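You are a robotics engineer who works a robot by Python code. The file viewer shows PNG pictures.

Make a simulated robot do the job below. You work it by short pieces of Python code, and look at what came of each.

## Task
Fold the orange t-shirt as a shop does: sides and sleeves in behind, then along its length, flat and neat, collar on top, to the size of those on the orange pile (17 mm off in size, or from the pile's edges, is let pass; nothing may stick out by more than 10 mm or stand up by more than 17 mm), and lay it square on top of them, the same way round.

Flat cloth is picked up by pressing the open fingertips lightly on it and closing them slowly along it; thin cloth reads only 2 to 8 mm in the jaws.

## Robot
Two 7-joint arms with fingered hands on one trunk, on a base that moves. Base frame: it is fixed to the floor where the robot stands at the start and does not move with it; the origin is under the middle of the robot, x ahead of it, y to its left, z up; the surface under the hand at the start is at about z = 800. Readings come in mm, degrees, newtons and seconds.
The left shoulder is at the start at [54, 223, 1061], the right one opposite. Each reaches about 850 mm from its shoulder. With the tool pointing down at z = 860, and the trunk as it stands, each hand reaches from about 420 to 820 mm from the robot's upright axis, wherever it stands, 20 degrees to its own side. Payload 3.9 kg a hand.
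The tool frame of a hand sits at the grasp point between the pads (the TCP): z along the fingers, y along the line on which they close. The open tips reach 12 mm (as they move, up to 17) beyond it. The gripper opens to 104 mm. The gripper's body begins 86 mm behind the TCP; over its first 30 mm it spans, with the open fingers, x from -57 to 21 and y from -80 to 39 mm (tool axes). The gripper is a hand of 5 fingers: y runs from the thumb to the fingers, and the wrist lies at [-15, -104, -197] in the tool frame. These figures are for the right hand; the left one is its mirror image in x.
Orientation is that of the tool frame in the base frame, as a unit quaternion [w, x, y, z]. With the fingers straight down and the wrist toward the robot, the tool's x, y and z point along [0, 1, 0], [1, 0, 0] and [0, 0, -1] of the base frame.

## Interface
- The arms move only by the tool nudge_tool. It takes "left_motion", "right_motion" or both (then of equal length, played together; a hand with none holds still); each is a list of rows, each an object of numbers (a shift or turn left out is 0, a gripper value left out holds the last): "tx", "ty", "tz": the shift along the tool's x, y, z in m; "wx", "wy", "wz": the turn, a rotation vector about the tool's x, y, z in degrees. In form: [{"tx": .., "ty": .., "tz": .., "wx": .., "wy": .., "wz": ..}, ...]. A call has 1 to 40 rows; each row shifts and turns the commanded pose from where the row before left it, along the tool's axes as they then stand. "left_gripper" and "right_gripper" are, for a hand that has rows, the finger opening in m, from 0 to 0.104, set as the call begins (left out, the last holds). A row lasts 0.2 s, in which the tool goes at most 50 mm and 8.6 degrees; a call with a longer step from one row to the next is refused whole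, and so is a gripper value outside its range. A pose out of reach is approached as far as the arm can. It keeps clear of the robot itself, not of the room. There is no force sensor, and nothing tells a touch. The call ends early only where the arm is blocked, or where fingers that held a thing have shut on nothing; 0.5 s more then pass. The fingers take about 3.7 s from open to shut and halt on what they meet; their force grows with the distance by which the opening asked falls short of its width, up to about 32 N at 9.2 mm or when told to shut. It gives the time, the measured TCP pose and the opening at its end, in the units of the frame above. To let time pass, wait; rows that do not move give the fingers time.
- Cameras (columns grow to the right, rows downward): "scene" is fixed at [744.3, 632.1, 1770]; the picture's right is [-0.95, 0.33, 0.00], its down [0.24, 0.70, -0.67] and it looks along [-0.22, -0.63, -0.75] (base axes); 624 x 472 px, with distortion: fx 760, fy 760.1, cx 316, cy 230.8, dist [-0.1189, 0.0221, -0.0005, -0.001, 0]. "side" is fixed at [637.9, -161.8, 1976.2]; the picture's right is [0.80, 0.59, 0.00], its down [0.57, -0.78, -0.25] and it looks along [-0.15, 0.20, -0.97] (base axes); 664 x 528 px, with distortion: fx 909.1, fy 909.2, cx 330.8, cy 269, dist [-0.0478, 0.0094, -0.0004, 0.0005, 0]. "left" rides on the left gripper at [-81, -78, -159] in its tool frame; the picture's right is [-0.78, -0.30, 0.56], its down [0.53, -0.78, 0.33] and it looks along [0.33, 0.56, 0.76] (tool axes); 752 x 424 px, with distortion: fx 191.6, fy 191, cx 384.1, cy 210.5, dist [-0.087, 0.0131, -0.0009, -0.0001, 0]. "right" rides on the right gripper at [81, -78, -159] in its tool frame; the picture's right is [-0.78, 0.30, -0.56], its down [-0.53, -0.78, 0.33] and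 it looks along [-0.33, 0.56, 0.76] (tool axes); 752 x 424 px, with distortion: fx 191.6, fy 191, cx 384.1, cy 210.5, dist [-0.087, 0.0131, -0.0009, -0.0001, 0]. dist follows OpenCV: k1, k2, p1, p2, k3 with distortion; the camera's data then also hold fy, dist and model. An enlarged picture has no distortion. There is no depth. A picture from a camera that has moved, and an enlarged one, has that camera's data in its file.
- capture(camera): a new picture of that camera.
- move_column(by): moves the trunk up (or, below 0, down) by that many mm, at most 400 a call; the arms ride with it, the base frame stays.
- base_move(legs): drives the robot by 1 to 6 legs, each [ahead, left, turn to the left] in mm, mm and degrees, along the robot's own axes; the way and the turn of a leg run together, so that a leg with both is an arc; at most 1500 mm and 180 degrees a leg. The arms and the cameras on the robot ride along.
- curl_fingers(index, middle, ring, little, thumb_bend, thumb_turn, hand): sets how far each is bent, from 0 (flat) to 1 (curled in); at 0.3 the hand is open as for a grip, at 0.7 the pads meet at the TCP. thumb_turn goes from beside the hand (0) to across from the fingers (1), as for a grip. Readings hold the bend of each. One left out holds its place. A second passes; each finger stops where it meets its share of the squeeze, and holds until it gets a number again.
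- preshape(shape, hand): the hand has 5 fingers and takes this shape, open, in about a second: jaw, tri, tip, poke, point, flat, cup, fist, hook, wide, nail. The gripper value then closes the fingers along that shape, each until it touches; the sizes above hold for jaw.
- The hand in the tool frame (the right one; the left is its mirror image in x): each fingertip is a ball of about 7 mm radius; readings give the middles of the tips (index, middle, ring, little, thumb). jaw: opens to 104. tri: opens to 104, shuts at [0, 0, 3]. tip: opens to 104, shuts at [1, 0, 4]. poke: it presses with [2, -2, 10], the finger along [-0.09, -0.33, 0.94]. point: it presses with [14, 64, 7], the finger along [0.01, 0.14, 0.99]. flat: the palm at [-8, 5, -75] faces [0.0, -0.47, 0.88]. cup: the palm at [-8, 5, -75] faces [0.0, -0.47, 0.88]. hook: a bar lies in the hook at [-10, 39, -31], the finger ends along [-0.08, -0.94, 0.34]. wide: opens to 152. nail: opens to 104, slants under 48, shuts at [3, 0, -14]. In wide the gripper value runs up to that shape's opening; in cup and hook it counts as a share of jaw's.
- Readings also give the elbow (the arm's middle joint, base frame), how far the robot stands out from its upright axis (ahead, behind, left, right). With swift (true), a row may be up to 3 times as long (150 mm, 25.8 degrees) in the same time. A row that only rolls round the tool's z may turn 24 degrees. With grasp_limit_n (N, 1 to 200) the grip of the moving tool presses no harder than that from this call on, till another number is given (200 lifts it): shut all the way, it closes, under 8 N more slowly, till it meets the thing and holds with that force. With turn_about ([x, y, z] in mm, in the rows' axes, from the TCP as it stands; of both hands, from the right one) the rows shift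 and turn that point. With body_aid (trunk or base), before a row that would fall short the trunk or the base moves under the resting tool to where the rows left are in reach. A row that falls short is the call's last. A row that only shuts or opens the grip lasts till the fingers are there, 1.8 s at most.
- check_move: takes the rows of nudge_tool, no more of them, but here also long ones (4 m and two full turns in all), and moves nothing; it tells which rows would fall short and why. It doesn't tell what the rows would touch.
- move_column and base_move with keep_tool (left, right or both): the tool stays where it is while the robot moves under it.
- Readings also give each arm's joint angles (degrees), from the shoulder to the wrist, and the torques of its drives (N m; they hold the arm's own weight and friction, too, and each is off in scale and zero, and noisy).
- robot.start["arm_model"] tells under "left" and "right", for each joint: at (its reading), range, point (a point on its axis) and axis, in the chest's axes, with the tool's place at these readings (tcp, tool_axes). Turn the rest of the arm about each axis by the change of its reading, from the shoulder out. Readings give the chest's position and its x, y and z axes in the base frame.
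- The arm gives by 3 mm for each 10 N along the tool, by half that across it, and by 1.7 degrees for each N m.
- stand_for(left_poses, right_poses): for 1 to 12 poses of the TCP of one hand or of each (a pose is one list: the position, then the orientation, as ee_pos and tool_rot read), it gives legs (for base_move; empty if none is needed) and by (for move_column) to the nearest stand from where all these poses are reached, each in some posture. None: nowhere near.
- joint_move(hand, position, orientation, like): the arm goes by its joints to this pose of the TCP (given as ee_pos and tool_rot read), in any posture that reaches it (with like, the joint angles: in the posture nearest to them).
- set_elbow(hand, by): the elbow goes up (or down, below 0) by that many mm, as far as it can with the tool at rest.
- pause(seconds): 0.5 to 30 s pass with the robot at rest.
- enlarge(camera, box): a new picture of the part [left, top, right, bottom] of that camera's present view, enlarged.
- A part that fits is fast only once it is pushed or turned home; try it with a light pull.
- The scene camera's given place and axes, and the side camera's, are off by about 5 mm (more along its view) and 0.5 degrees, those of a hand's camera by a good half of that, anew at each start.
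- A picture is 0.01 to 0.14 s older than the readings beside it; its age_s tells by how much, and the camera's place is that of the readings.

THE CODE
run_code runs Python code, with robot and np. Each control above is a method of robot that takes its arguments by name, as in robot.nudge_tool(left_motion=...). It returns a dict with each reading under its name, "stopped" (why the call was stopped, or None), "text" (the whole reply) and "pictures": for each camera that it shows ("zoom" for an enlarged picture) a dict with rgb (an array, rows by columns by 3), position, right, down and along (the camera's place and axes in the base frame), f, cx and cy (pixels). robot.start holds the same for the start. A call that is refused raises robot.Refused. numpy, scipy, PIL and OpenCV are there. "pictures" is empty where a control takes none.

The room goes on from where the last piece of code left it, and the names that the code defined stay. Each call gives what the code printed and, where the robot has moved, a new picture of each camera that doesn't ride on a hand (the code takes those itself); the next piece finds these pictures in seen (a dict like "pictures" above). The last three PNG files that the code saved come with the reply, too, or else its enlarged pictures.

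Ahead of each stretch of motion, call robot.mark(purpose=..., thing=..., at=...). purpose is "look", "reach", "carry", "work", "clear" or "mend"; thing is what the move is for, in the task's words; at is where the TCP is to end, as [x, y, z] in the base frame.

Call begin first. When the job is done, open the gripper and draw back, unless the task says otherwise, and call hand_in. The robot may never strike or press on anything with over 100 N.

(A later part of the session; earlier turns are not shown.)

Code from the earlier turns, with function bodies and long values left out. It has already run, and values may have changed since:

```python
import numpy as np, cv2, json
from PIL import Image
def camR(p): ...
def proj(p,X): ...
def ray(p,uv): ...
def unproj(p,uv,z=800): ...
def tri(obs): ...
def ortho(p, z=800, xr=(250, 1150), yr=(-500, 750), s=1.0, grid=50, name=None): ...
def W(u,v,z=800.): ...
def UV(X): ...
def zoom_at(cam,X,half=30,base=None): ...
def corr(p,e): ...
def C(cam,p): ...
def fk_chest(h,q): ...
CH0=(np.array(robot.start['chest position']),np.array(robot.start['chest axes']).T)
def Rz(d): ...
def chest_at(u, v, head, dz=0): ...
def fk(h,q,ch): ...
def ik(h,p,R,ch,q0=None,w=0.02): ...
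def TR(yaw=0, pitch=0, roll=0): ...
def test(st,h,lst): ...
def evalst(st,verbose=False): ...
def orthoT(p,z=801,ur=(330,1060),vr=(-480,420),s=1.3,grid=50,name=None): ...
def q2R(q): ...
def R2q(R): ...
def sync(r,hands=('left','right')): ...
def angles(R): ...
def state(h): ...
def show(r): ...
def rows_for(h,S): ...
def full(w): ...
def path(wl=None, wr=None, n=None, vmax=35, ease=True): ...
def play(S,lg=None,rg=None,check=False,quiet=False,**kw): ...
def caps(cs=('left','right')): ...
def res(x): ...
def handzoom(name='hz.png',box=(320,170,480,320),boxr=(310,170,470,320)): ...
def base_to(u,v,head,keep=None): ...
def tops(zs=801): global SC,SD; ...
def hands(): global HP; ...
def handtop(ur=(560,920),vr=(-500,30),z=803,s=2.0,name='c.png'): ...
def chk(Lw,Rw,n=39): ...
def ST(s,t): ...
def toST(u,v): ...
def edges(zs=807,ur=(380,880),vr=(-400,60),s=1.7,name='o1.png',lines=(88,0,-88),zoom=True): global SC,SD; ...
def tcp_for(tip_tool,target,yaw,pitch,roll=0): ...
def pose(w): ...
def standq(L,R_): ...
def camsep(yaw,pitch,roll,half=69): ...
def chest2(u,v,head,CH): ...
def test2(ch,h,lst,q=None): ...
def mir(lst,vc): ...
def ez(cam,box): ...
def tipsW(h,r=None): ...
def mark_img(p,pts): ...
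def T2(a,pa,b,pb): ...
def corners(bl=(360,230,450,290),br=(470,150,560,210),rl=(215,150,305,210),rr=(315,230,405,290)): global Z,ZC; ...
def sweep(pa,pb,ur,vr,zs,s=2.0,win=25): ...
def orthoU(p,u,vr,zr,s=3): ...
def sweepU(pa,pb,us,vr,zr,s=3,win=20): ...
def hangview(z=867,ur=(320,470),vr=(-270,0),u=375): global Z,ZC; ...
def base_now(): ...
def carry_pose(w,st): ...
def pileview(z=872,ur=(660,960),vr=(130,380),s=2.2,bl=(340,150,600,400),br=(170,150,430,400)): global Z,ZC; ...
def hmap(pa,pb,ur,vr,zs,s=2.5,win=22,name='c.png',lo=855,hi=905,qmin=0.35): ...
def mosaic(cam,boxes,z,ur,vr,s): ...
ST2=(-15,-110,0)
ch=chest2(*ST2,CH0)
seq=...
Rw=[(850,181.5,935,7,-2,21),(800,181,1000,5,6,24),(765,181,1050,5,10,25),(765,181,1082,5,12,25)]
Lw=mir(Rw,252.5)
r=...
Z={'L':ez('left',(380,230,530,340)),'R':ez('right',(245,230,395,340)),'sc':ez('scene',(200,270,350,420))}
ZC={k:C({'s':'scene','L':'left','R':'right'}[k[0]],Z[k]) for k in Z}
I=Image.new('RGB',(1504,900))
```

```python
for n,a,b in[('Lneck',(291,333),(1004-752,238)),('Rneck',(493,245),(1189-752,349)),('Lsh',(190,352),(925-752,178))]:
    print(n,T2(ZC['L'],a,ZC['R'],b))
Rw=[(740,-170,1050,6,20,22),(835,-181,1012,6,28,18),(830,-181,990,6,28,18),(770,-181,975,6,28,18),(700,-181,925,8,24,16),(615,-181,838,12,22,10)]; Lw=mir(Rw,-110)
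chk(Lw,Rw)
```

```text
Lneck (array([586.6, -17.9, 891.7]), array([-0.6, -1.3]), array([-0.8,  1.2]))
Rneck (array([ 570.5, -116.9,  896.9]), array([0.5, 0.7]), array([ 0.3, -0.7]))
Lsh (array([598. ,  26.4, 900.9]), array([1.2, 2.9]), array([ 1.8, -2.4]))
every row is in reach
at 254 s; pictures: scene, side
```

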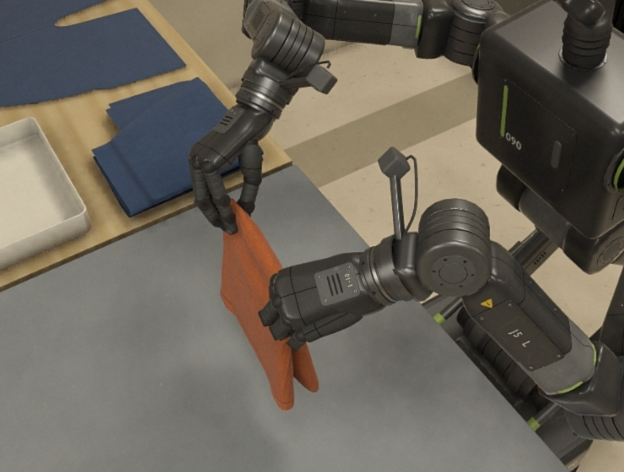

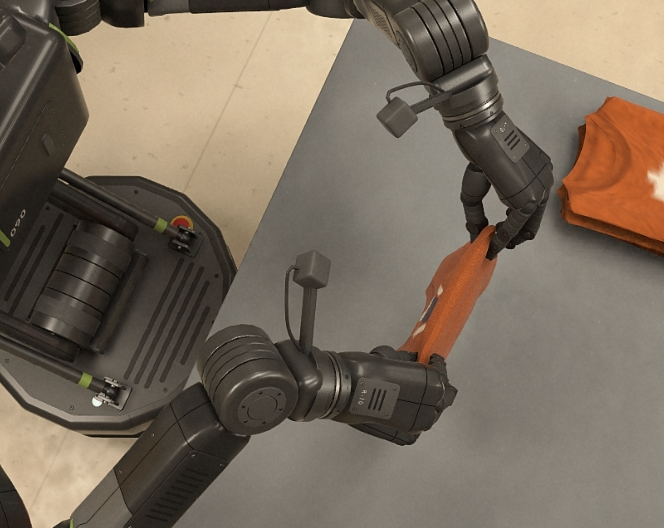

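```python
U=[632,658,698,743,788,830,791,752,717,686,658,637,622,612,608]
Zz=[1078,1070,1058,1043,1028,1014,992,966,937,906,878,857,844,839,838]
f=np.array([.08,.25,.48,.7,.9,1]+[1]*9)
sl,sr=state('left'),state('right'); cu=(sl[0]+sr[0])/2
P=np.array([13,15,18,21,24,26,26,26,25,24,23,22,22,22,22.]); RO=np.array([25,24,23,22,21,20,20,19,17,15,13,12,11,10,10.]); YW=np.array([5]*6+[5,6,7,8,9,10,11,12,12.])
S={}
for h,s0,v1,sg in(('left',sl,-39.5,-1),('right',sr,-180.5,1)):
    S[h]=np.c_[np.array(U)+(s0[0]-cu)*(1-f),s0[1]+(v1-s0[1])*f,Zz,s0[3]*(1-f)+sg*YW*f,P,sg*RO]
t=robot.check_move(**{h+'_motion':rows_for(h,S[h])[0] for h in S})['text']; print(t[:200])
print(max(np.linalg.norm(np.diff(S[h][:,:3],axis=0),axis=1).max() for h in S))
if 'every row is in reach' in t:
    r=play(S)
    edges(zs=812,ur=(540,880),vr=(-280,50),s=2.0,lines=())
    hands()
```

```text
every row is in reach
left fingertips at the last pose, as now bent (base frame): [[609.0, 93.0, 837.0], [607.0, 111.0, 832.0], [603.0, 128.0, 833.0], [601.0, 145.0, 843.0], [593.0, 99.0, 831.0]]
righ
49.57286673640027
t 257.7 stopped None
left uv [608.4 -39.6 838.1] ang [-11.8  22.3 -10.4] dcmd [ 0.4 -0.1  0.1] w 0.0
   q [ 56.6  33.4 -51.4 109.5  23.2 -61.8  51. ] tq [13.08, 1.83, 6.13, 4.14, -0.73, 0.57, 0.08] elb [286.5 280.  881. ]
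   tips [[-7.5, 5.5, 4.6], [11.8, 3.7, 4.0], [28.1, -0.1, -0.3], [42.8, 1.2, -12.9], [-0.5, -9.2, 2.6]] bend [0.66, 0.71, 0.72, 0.72, 0.69, 1.0]
right uv [ 607.8 -179.9  837.7] ang [11.8 22.  10.1] dcmd [-0.2  0.6 -0.3] w 0.0
   q [  78.7   41.   -80.2  109.5 -155.5   53.9 -106.6] tq [9.36, 0.96, 7.04, 1.89, -0.92, -0.28, -0.15] elb [ 314.4 -533.9  975. ]
   tips [[5.9, 5.6, 5.0], [-11.6, 4.5, 6.5], [-27.5, 1.1, 0.8], [-43.6, 0.7, -11.6], [0.1, -11.4, 3.6]] bend [0.67, 0.69, 0.71, 0.72, 0.69, 1.0]
at 258 s; pictures: scene, side, o1.png, h.png
```

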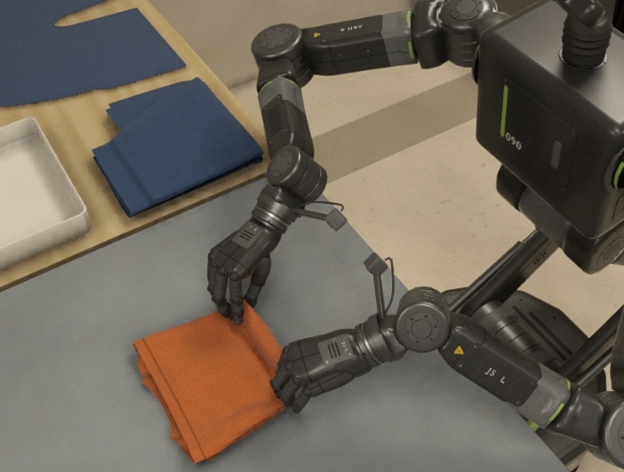

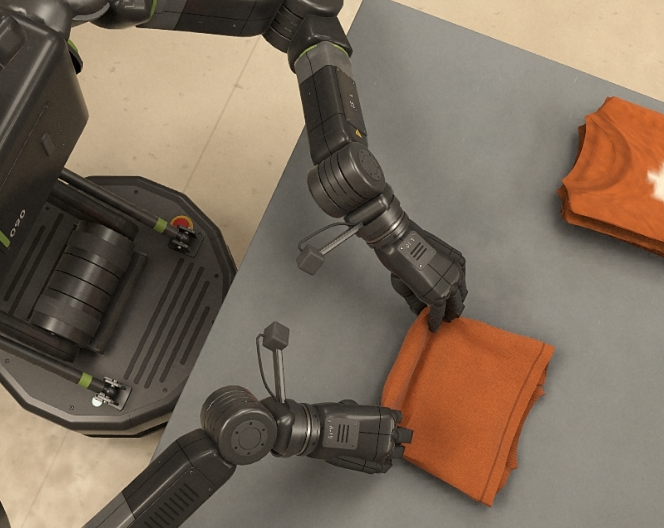

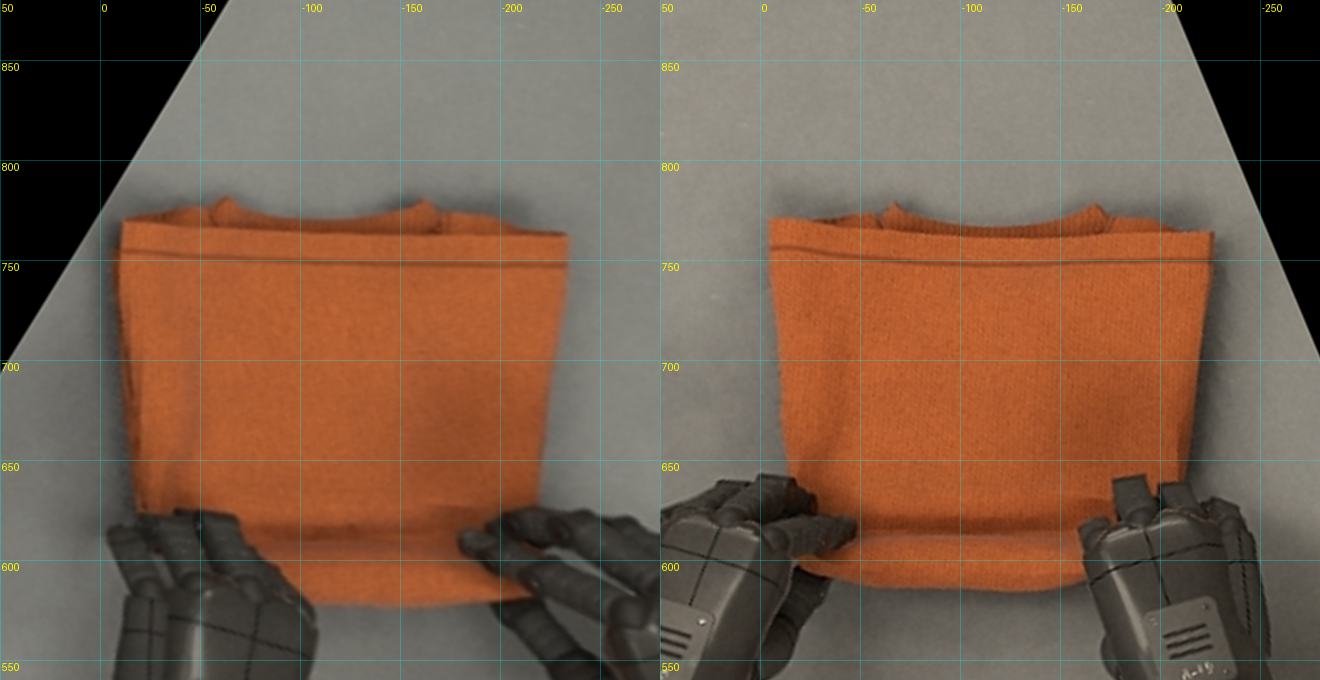

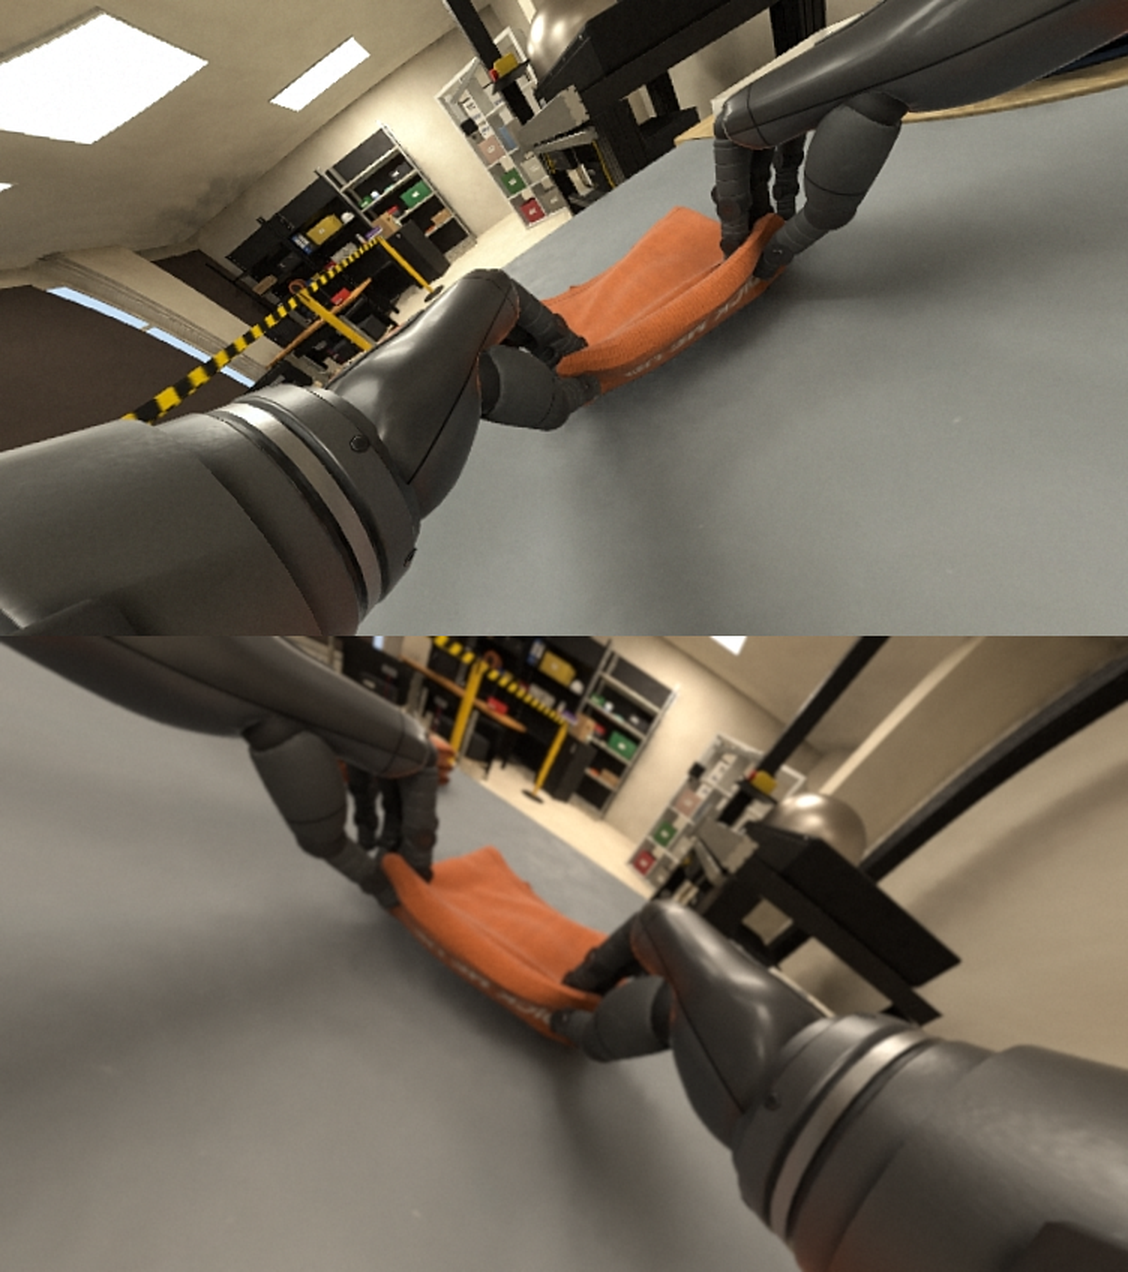

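```python
robot.mark(purpose='mend',thing='orange t-shirt: open the hem half',at=W(745,-32,830).tolist())
Rw=[(600,-180.5,835,12,22,10),(560,-181,836,12,18,10),(555,-182,875,12,12,9),(640,-190,885,12,6,7),(742,-198,868,12,3,5)]; Lw=mir(Rw,-110)
Lw[-2]=(640,-35,885,-12,6,-7); Lw[-1]=(748,-33,868,-12,3,-5)
if chk(Lw,Rw):
    S=path(Lw,Rw,vmax=28)
    for h in S: S[h]=np.vstack([state(h),state(h),S[h]])
    r=play(S,lg=36,rg=36)
    edges(zs=815,ur=(540,880),vr=(-280,50),s=2.0,lines=())
    hands()
```

```text
every row is in reach
t 262.0 stopped None
left uv [749.4 -32.8 868.1] ang [-12.    3.1  -5.1] dcmd [1.4 0.2 0.1] w 36.6
   q [ 82.4  11.7 -50.9  54.8  45.4 -67.8  21.9] tq [18.3, -0.33, 4.18, 5.17, -0.28, 0.85, 0.17] elb [383.5 163.7 981. ]
   tips [[-5.1, 24.6, 4.0], [10.6, 25.8, 4.1], [27.5, 25.7, 0.6], [43.5, 26.3, -12.1], [0.3, -26.4, 3.1]] bend [0.56, 0.56, 0.56, 0.56, 0.55, 1.0]
right uv [ 742.7 -197.7  868. ] ang [11.9  3.1  5.2] dcmd [0.7 0.3 0. ] w 37.3
   q [  93.2   19.3  -78.1   58.3 -114.9   57.7 -148.7] tq [12.26, -0.16, 5.61, 1.86, -0.48, -0.8, 0.02] elb [ 383.4 -423.7 1034. ]
   tips [[6.0, 25.1, 3.5], [-11.0, 24.9, 4.0], [-27.9, 26.0, -0.1], [-42.5, 28.1, -12.1], [0.5, -25.4, 3.3]] bend [0.56, 0.56, 0.56, 0.56, 0.55, 1.0]
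at 262 s; pictures: scene, side, o1.png, h.png
```

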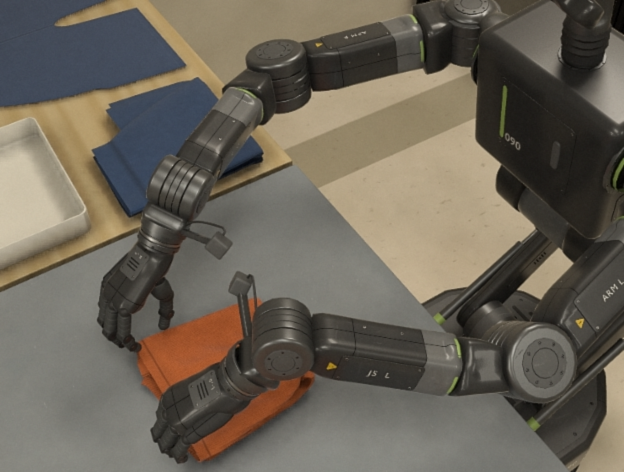

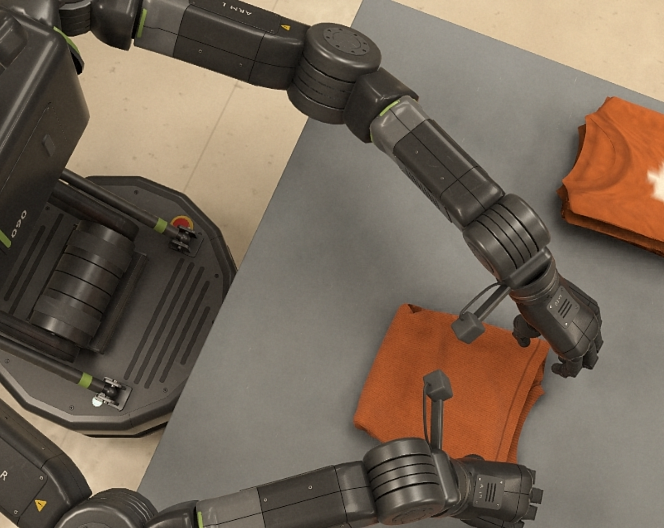

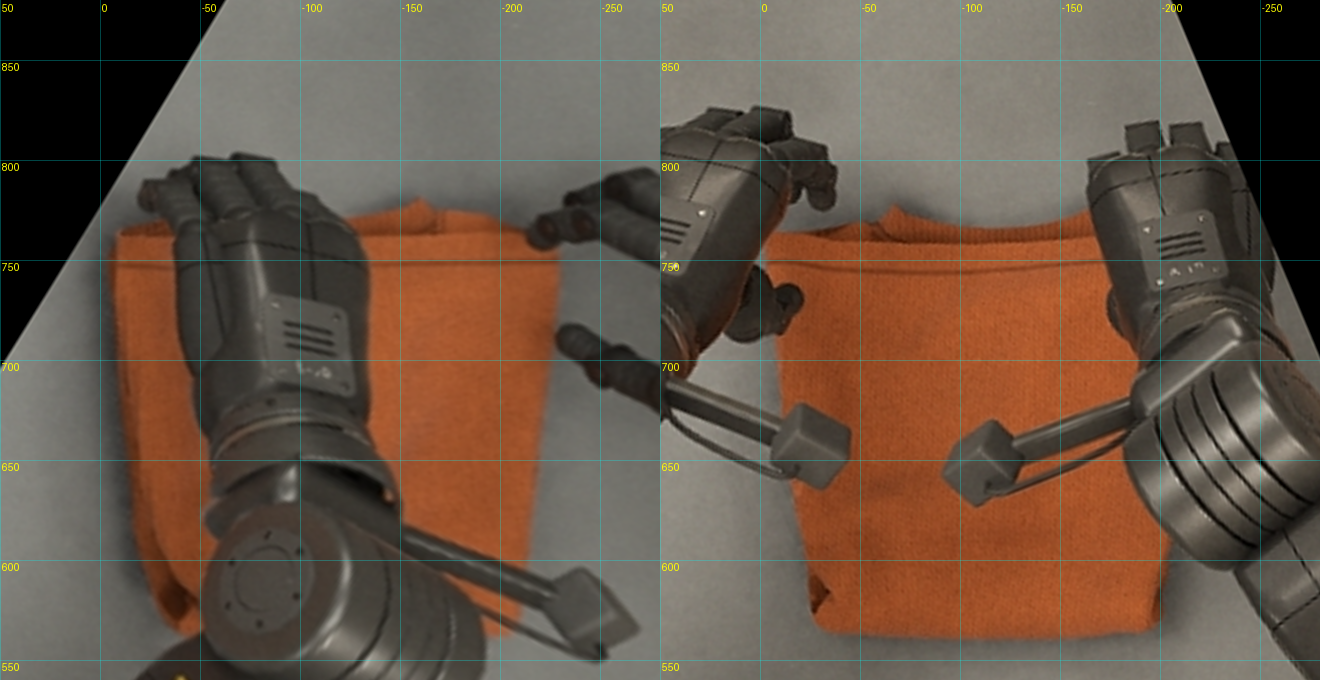

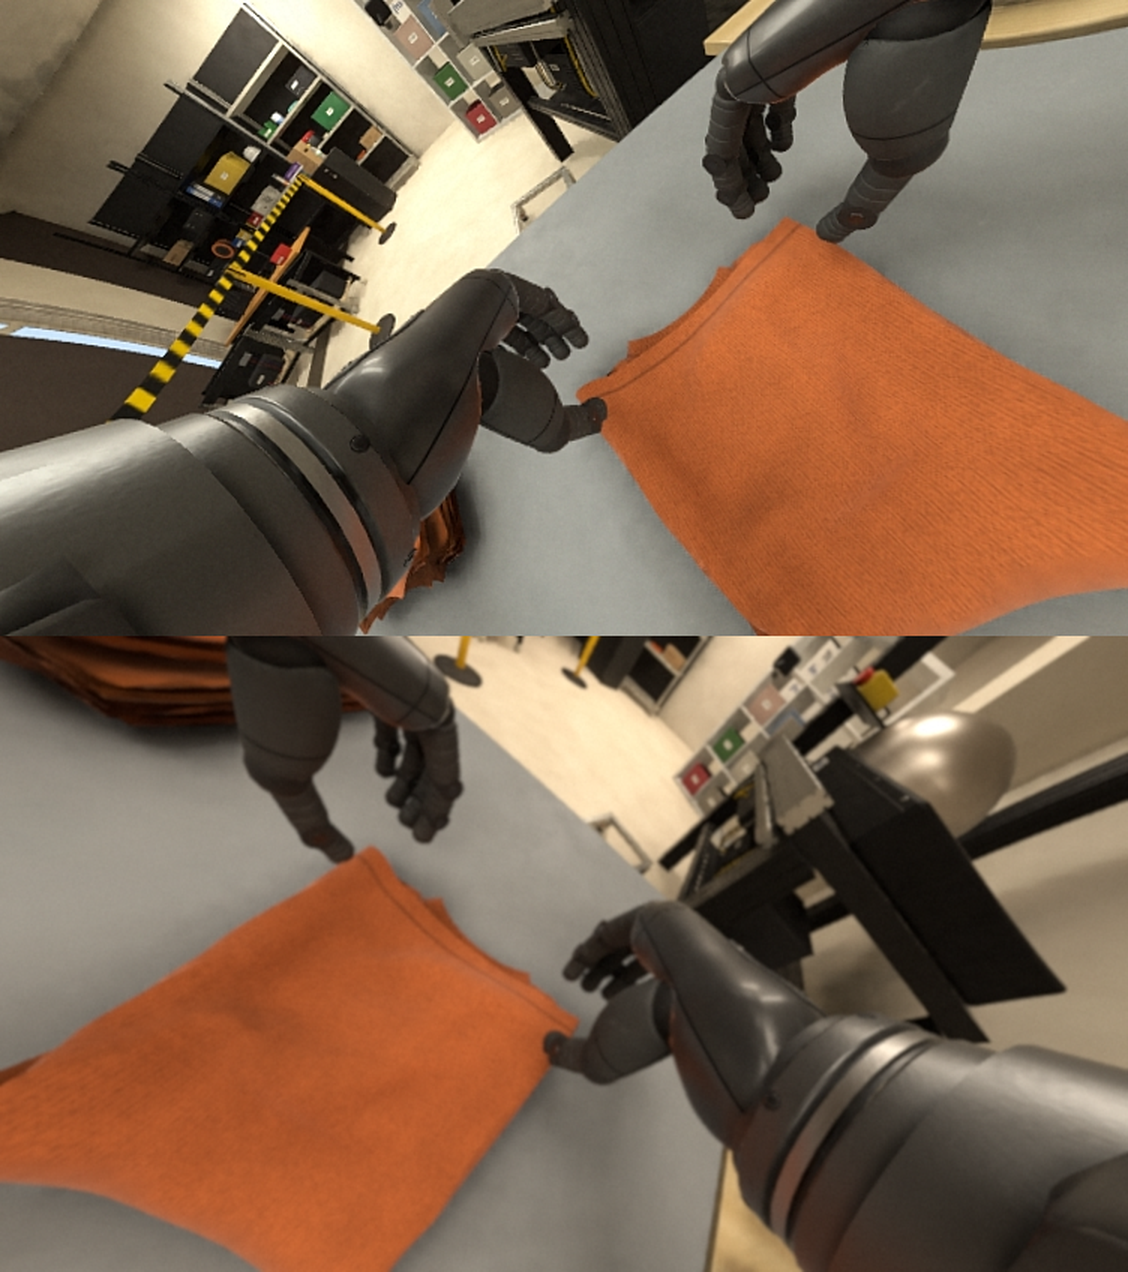

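```python
Z={'a':ez('scene',(120,320,190,390)),'b':ez('scene',(160,410,230,472)),'L':ez('left',(370,130,570,300)),'R':ez('right',(215,120,415,290))}
ZC={k:C({'a':'scene','b':'scene','L':'left','R':'right'}[k],Z[k]) for k in Z}
I=Image.new('RGB',(1504,900))
for k,o in(('a',(0,0)),('b',(752,0)),('L',(0,475)),('R',(752,475))): I.paste(Image.fromarray(Z[k]['rgb']),o)
I.save('z.png')
la=C('left',ez('left',(380,130,740,400))); ra=C('right',ez('right',(50,130,400,400)))
H1,Q1,I1=hmap(la,ra,(560,800),(-240,10),np.arange(800,850,1.0),s=3,lo=800,hi=845)
```

```text
at 262 s; pictures: z.png, c.png
```

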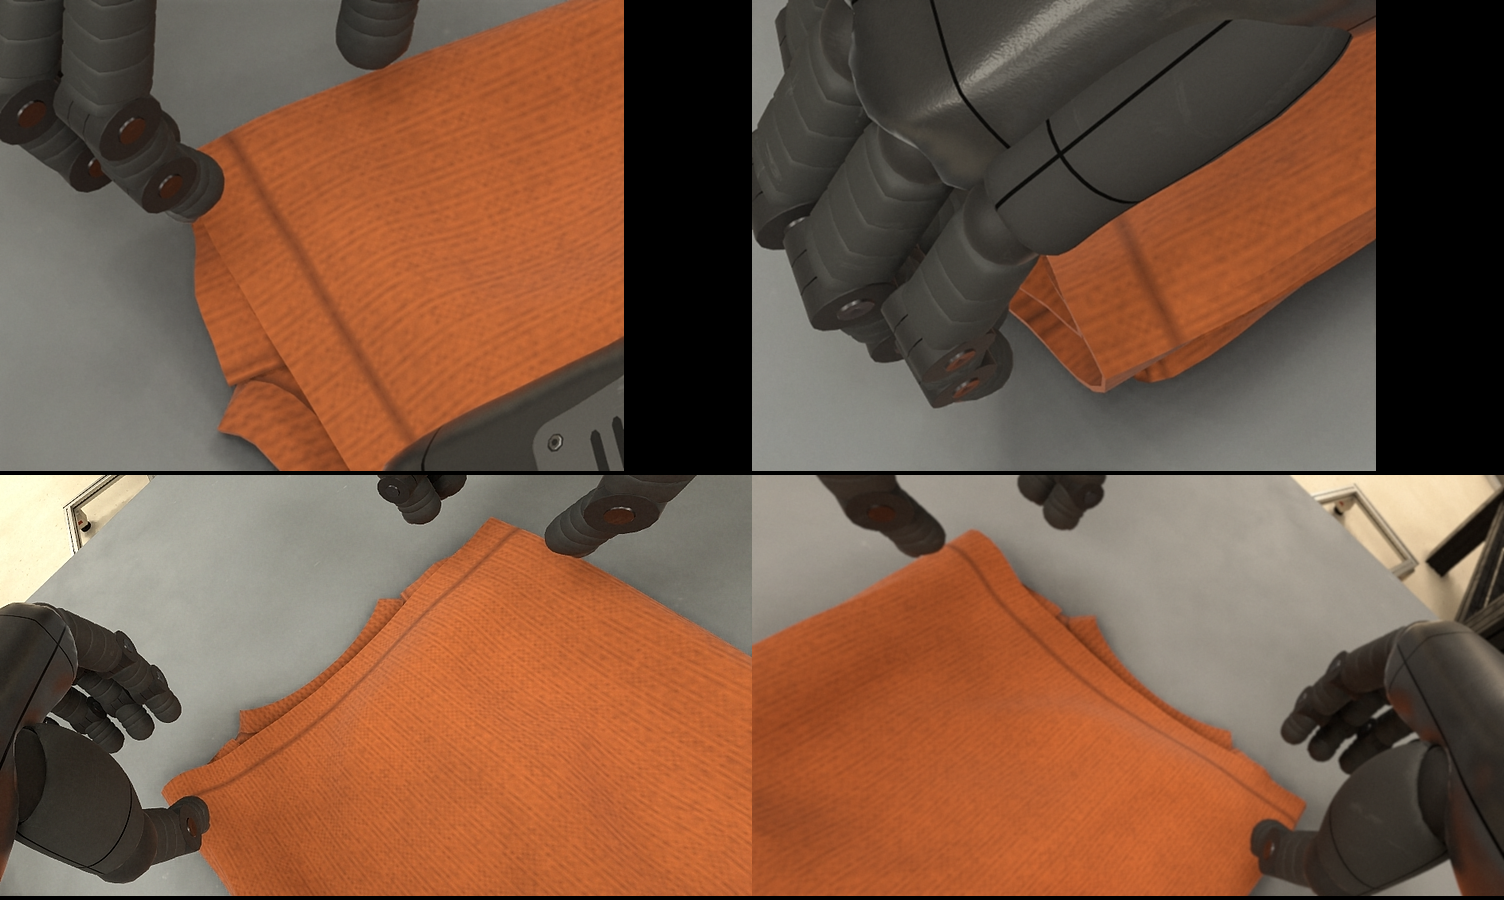

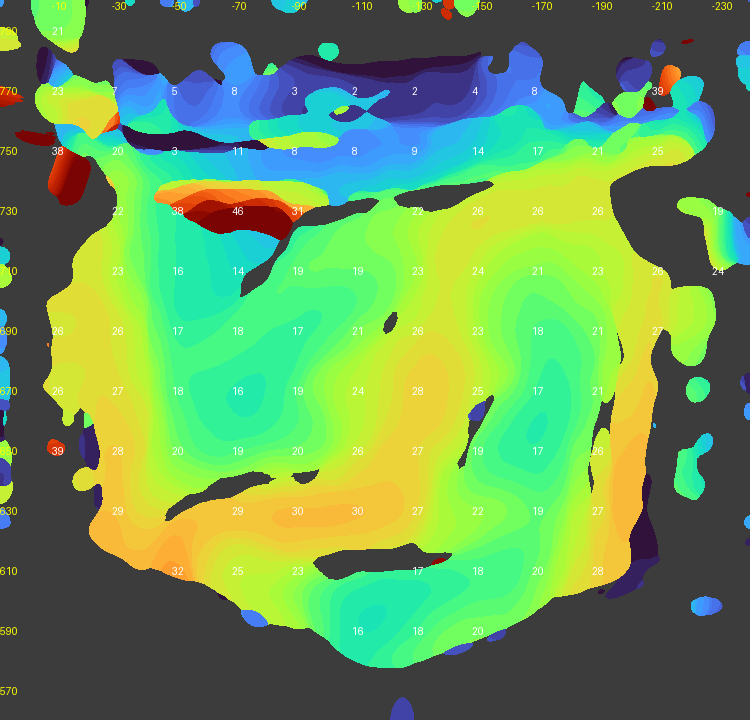

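```python
Lw=[(749,-30,845,-12,-1,-5),(749,-29,821.5,-12,-3,-5)]; Rw=[(747,-200,845,12,-1,5),(747,-200,821.5,12,-3,5)]
if chk(Lw,Rw):
    r=play(path(Lw,Rw,vmax=14),quiet=True)
    S={h:np.array([state(h)]*9) for h in('left','right')}
    r=play(S,lg=0,rg=0)
    corners(bl=(345,205,465,285),br=(450,110,570,190),rl=(205,110,325,190),rr=(300,205,420,285))
```

```text
every row is in reach
t 267.9 stopped None
left uv [750.7 -28.1 821.4] ang [-12.   -2.9  -4.9] dcmd [ 1.7  0.9 -0.1] w 0.0
   q [ 82.2   7.7 -51.1  43.5  47.  -66.5  16.5] tq [18.75, -0.74, 3.14, 5.08, -0.18, 0.67, 0.09] elb [385.3 140.7 979. ]
   tips [[-7.0, 1.8, 4.3], [11.2, 0.2, 4.1], [27.8, -0.7, -0.1], [43.0, 2.0, -12.2], [0.7, -7.7, 3.2]] bend [0.7, 0.72, 0.72, 0.72, 0.71, 1.0]
right uv [ 747.3 -199.5  821.9] ang [12.  -2.9  5.1] dcmd [0.3 0.5 0.4] w 0.0
   q [  90.9   13.6  -78.3   46.  -110.6   57.9 -156.5] tq [12.09, 0.39, 4.05, 1.3, -0.36, -0.39, -0.15] elb [ 389.9 -391.4 1021. ]
   tips [[5.8, 6.7, 5.1], [-13.6, 3.4, 4.0], [-28.1, 0.1, 0.2], [-42.4, 1.4, -11.5], [0.0, -8.9, 4.3]] bend [0.66, 0.7, 0.72, 0.72, 0.7, 1.0]
at 268 s; pictures: scene, side, z.png
```

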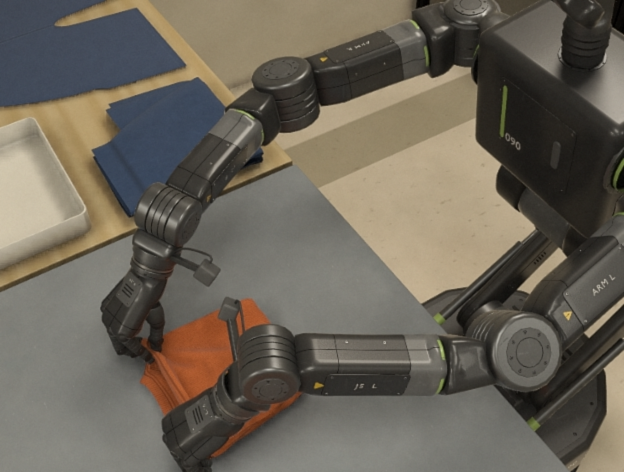

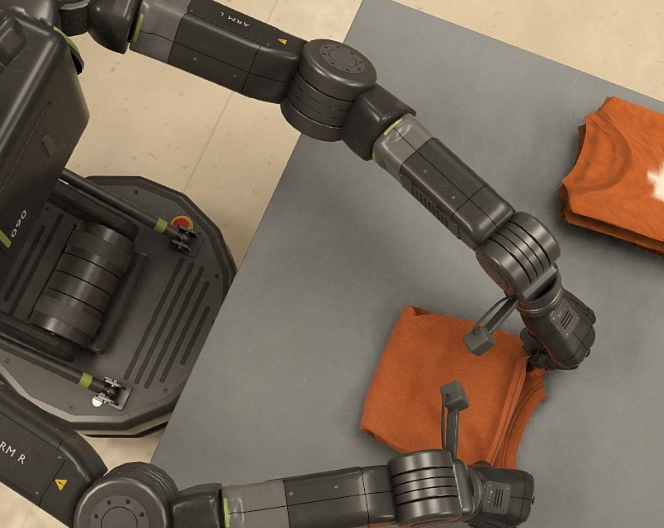

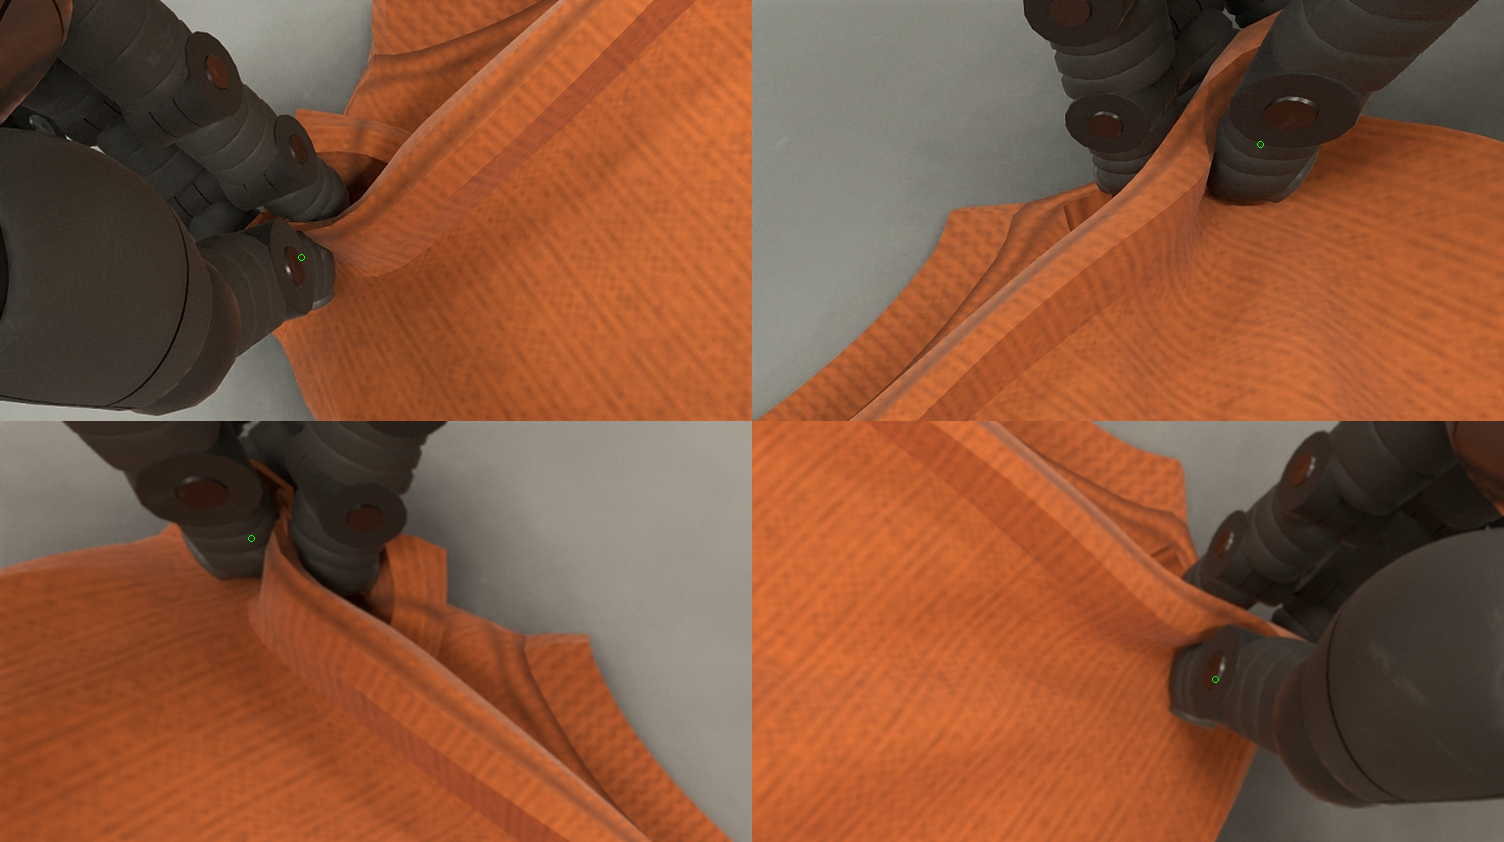

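```python
Lw=[(742,-29,850,-12,0,-5),(700,-30,915,-12,3,-5)]; Rw=[(740,-200,850,12,0,5),(699,-198,915,12,3,5)]
r=play(path(Lw,Rw,vmax=18))
edges(zs=810,ur=(540,880),vr=(-280,50),s=2.0,lines=())
Z={'a':ez('scene',(110,290,290,472))}; Image.fromarray(Z['a']['rgb']).resize((936,706),Image.LANCZOS).save('z.png')
```

```text
t 270.5 stopped None
left uv [701.5 -29.5 915.2] ang [-11.9   2.7  -5.2] dcmd [1.5 0.5 0.2] w 0.0
   q [ 82.3  17.7 -50.3  72.   46.4 -78.5  29.6] tq [17.66, -1.11, 5.28, 4.46, -0.37, 0.72, 0.18] elb [376.  197.4 984. ]
   tips [[-7.0, 1.8, 4.3], [11.2, 0.2, 4.1], [27.8, -0.7, -0.1], [43.0, 2.0, -12.2], [0.7, -7.7, 3.2]] bend [0.7, 0.72, 0.72, 0.72, 0.71, 1.0]
right uv [ 698.8 -197.2  914.5] ang [11.9  2.9  5. ] dcmd [-0.2  0.8 -0.5] w 0.0
   q [  96.9   25.6  -78.2   73.4 -115.3   64.9 -140.3] tq [12.14, 0.24, 6.5, 0.59, -0.47, -0.66, -0.14] elb [ 373.4 -457.4 1056. ]
   tips [[5.8, 6.7, 5.1], [-13.6, 3.4, 4.0], [-28.1, 0.1, 0.2], [-42.4, 1.4, -11.5], [0.0, -8.9, 4.3]] bend [0.66, 0.7, 0.72, 0.72, 0.7, 1.0]
at 270 s; pictures: scene, side, o1.png, z.png
```

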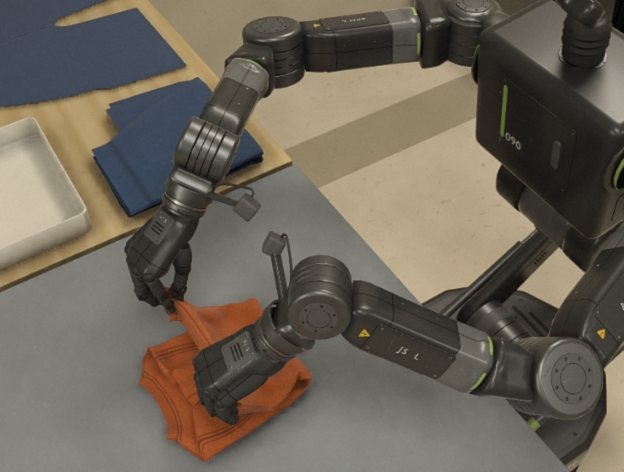

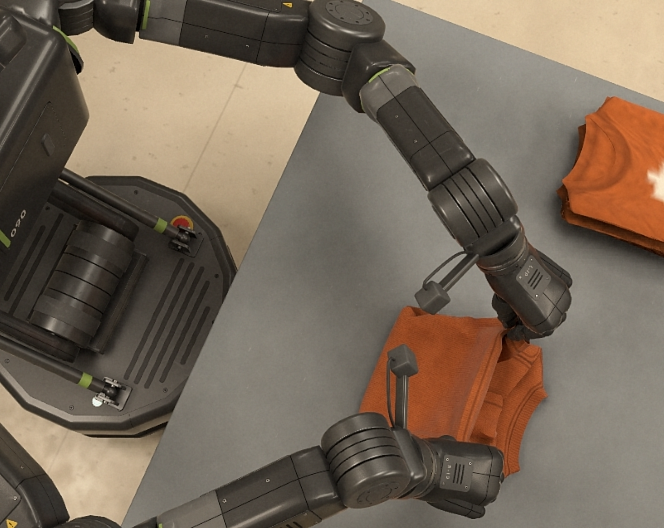

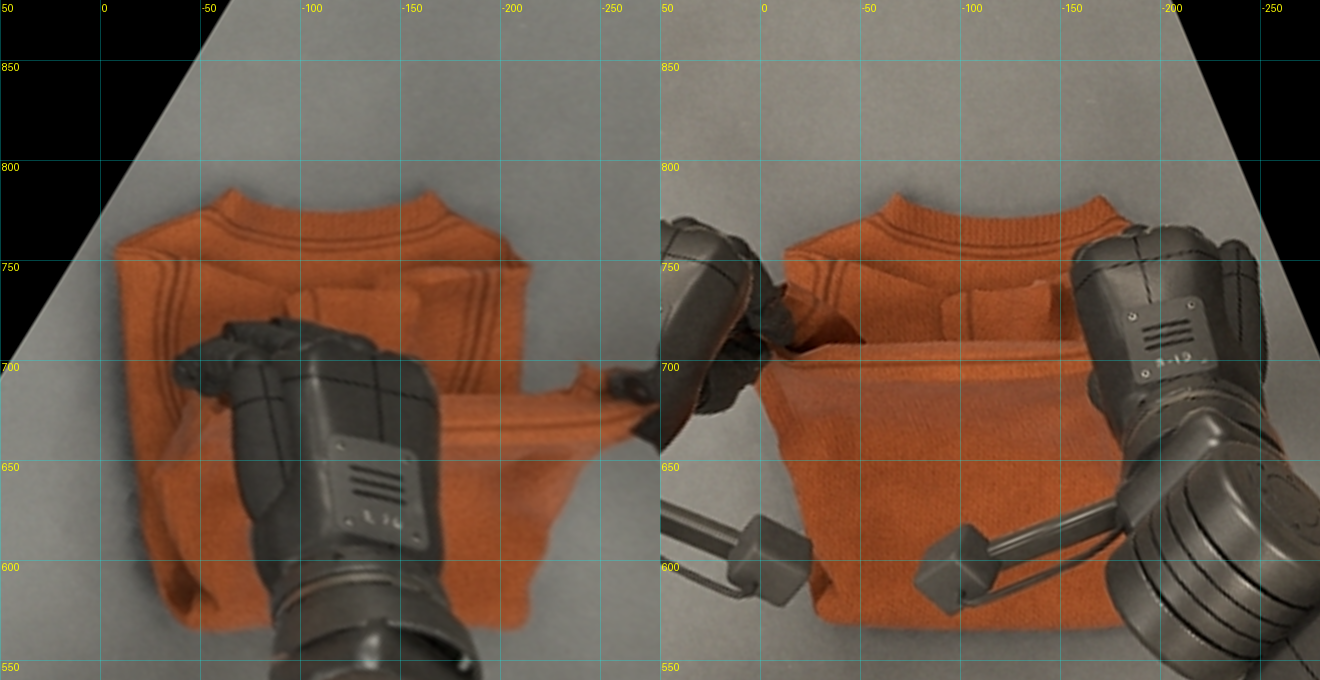

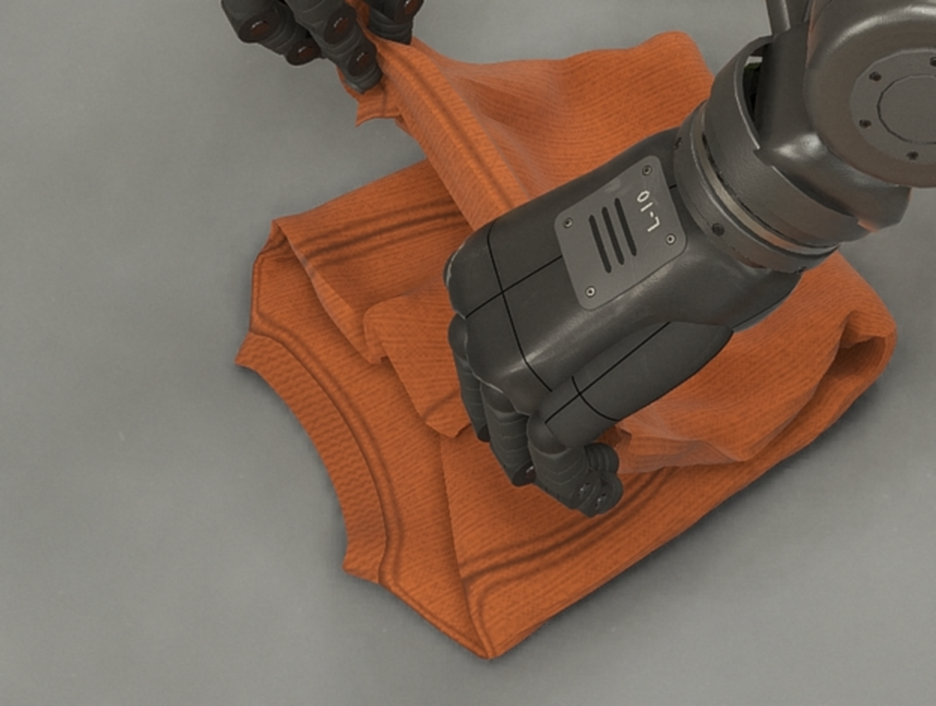

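```python
Rw=[(630,-198,978,14,3,5),(560,-198,992,16,3,5),(480,-198,950,20,3,5),(415,-198,885,26,2,5),(380,-198,835,30,2,5)]; Lw=mir(Rw,-114)
if chk(Lw,Rw):
    r=play(path(Lw,Rw,vmax=24))
    edges(zs=808,ur=(310,850),vr=(-280,50),s=2.0,lines=())
    hands()
```

```text
every row is in reach
t 275.0 stopped None
left uv [381.4 -30.1 835. ] ang [-30.    1.9  -4.9] dcmd [ 1.4 -0.1  0. ] w 0.0
   q [ 54.3  42.4 -51.3 142.5  45.1 -89.2  49.8] tq [9.31, 2.61, 4.15, 3.25, -0.46, 0.58, 0.11] elb [258.2 321.5 894. ]
   tips [[-7.0, 1.8, 4.3], [11.0, -1.8, 4.1], [27.8, -0.7, -0.1], [43.0, 2.0, -12.2], [0.7, -7.7, 3.2]] bend [0.7, 0.72, 0.72, 0.72, 0.72, 1.0]
right uv [ 379.8 -197.1  834.5] ang [30.1  2.   5.2] dcmd [-0.2  0.9 -0.5] w 0.0
   q [  83.1   52.8  -82.5  143.1 -131.9   71.2 -114.9] tq [6.2, 1.39, 5.24, 1.13, -0.66, -0.46, -0.15] elb [ 275.3 -582.3 1007. ]
   tips [[5.2, 7.7, 5.1], [-13.6, 3.4, 4.0], [-28.1, 0.1, 0.2], [-42.4, 1.4, -11.5], [1.2, -8.5, 4.2]] bend [0.66, 0.7, 0.72, 0.72, 0.7, 1.0]
at 275 s; pictures: scene, side, o1.png, h.png
```

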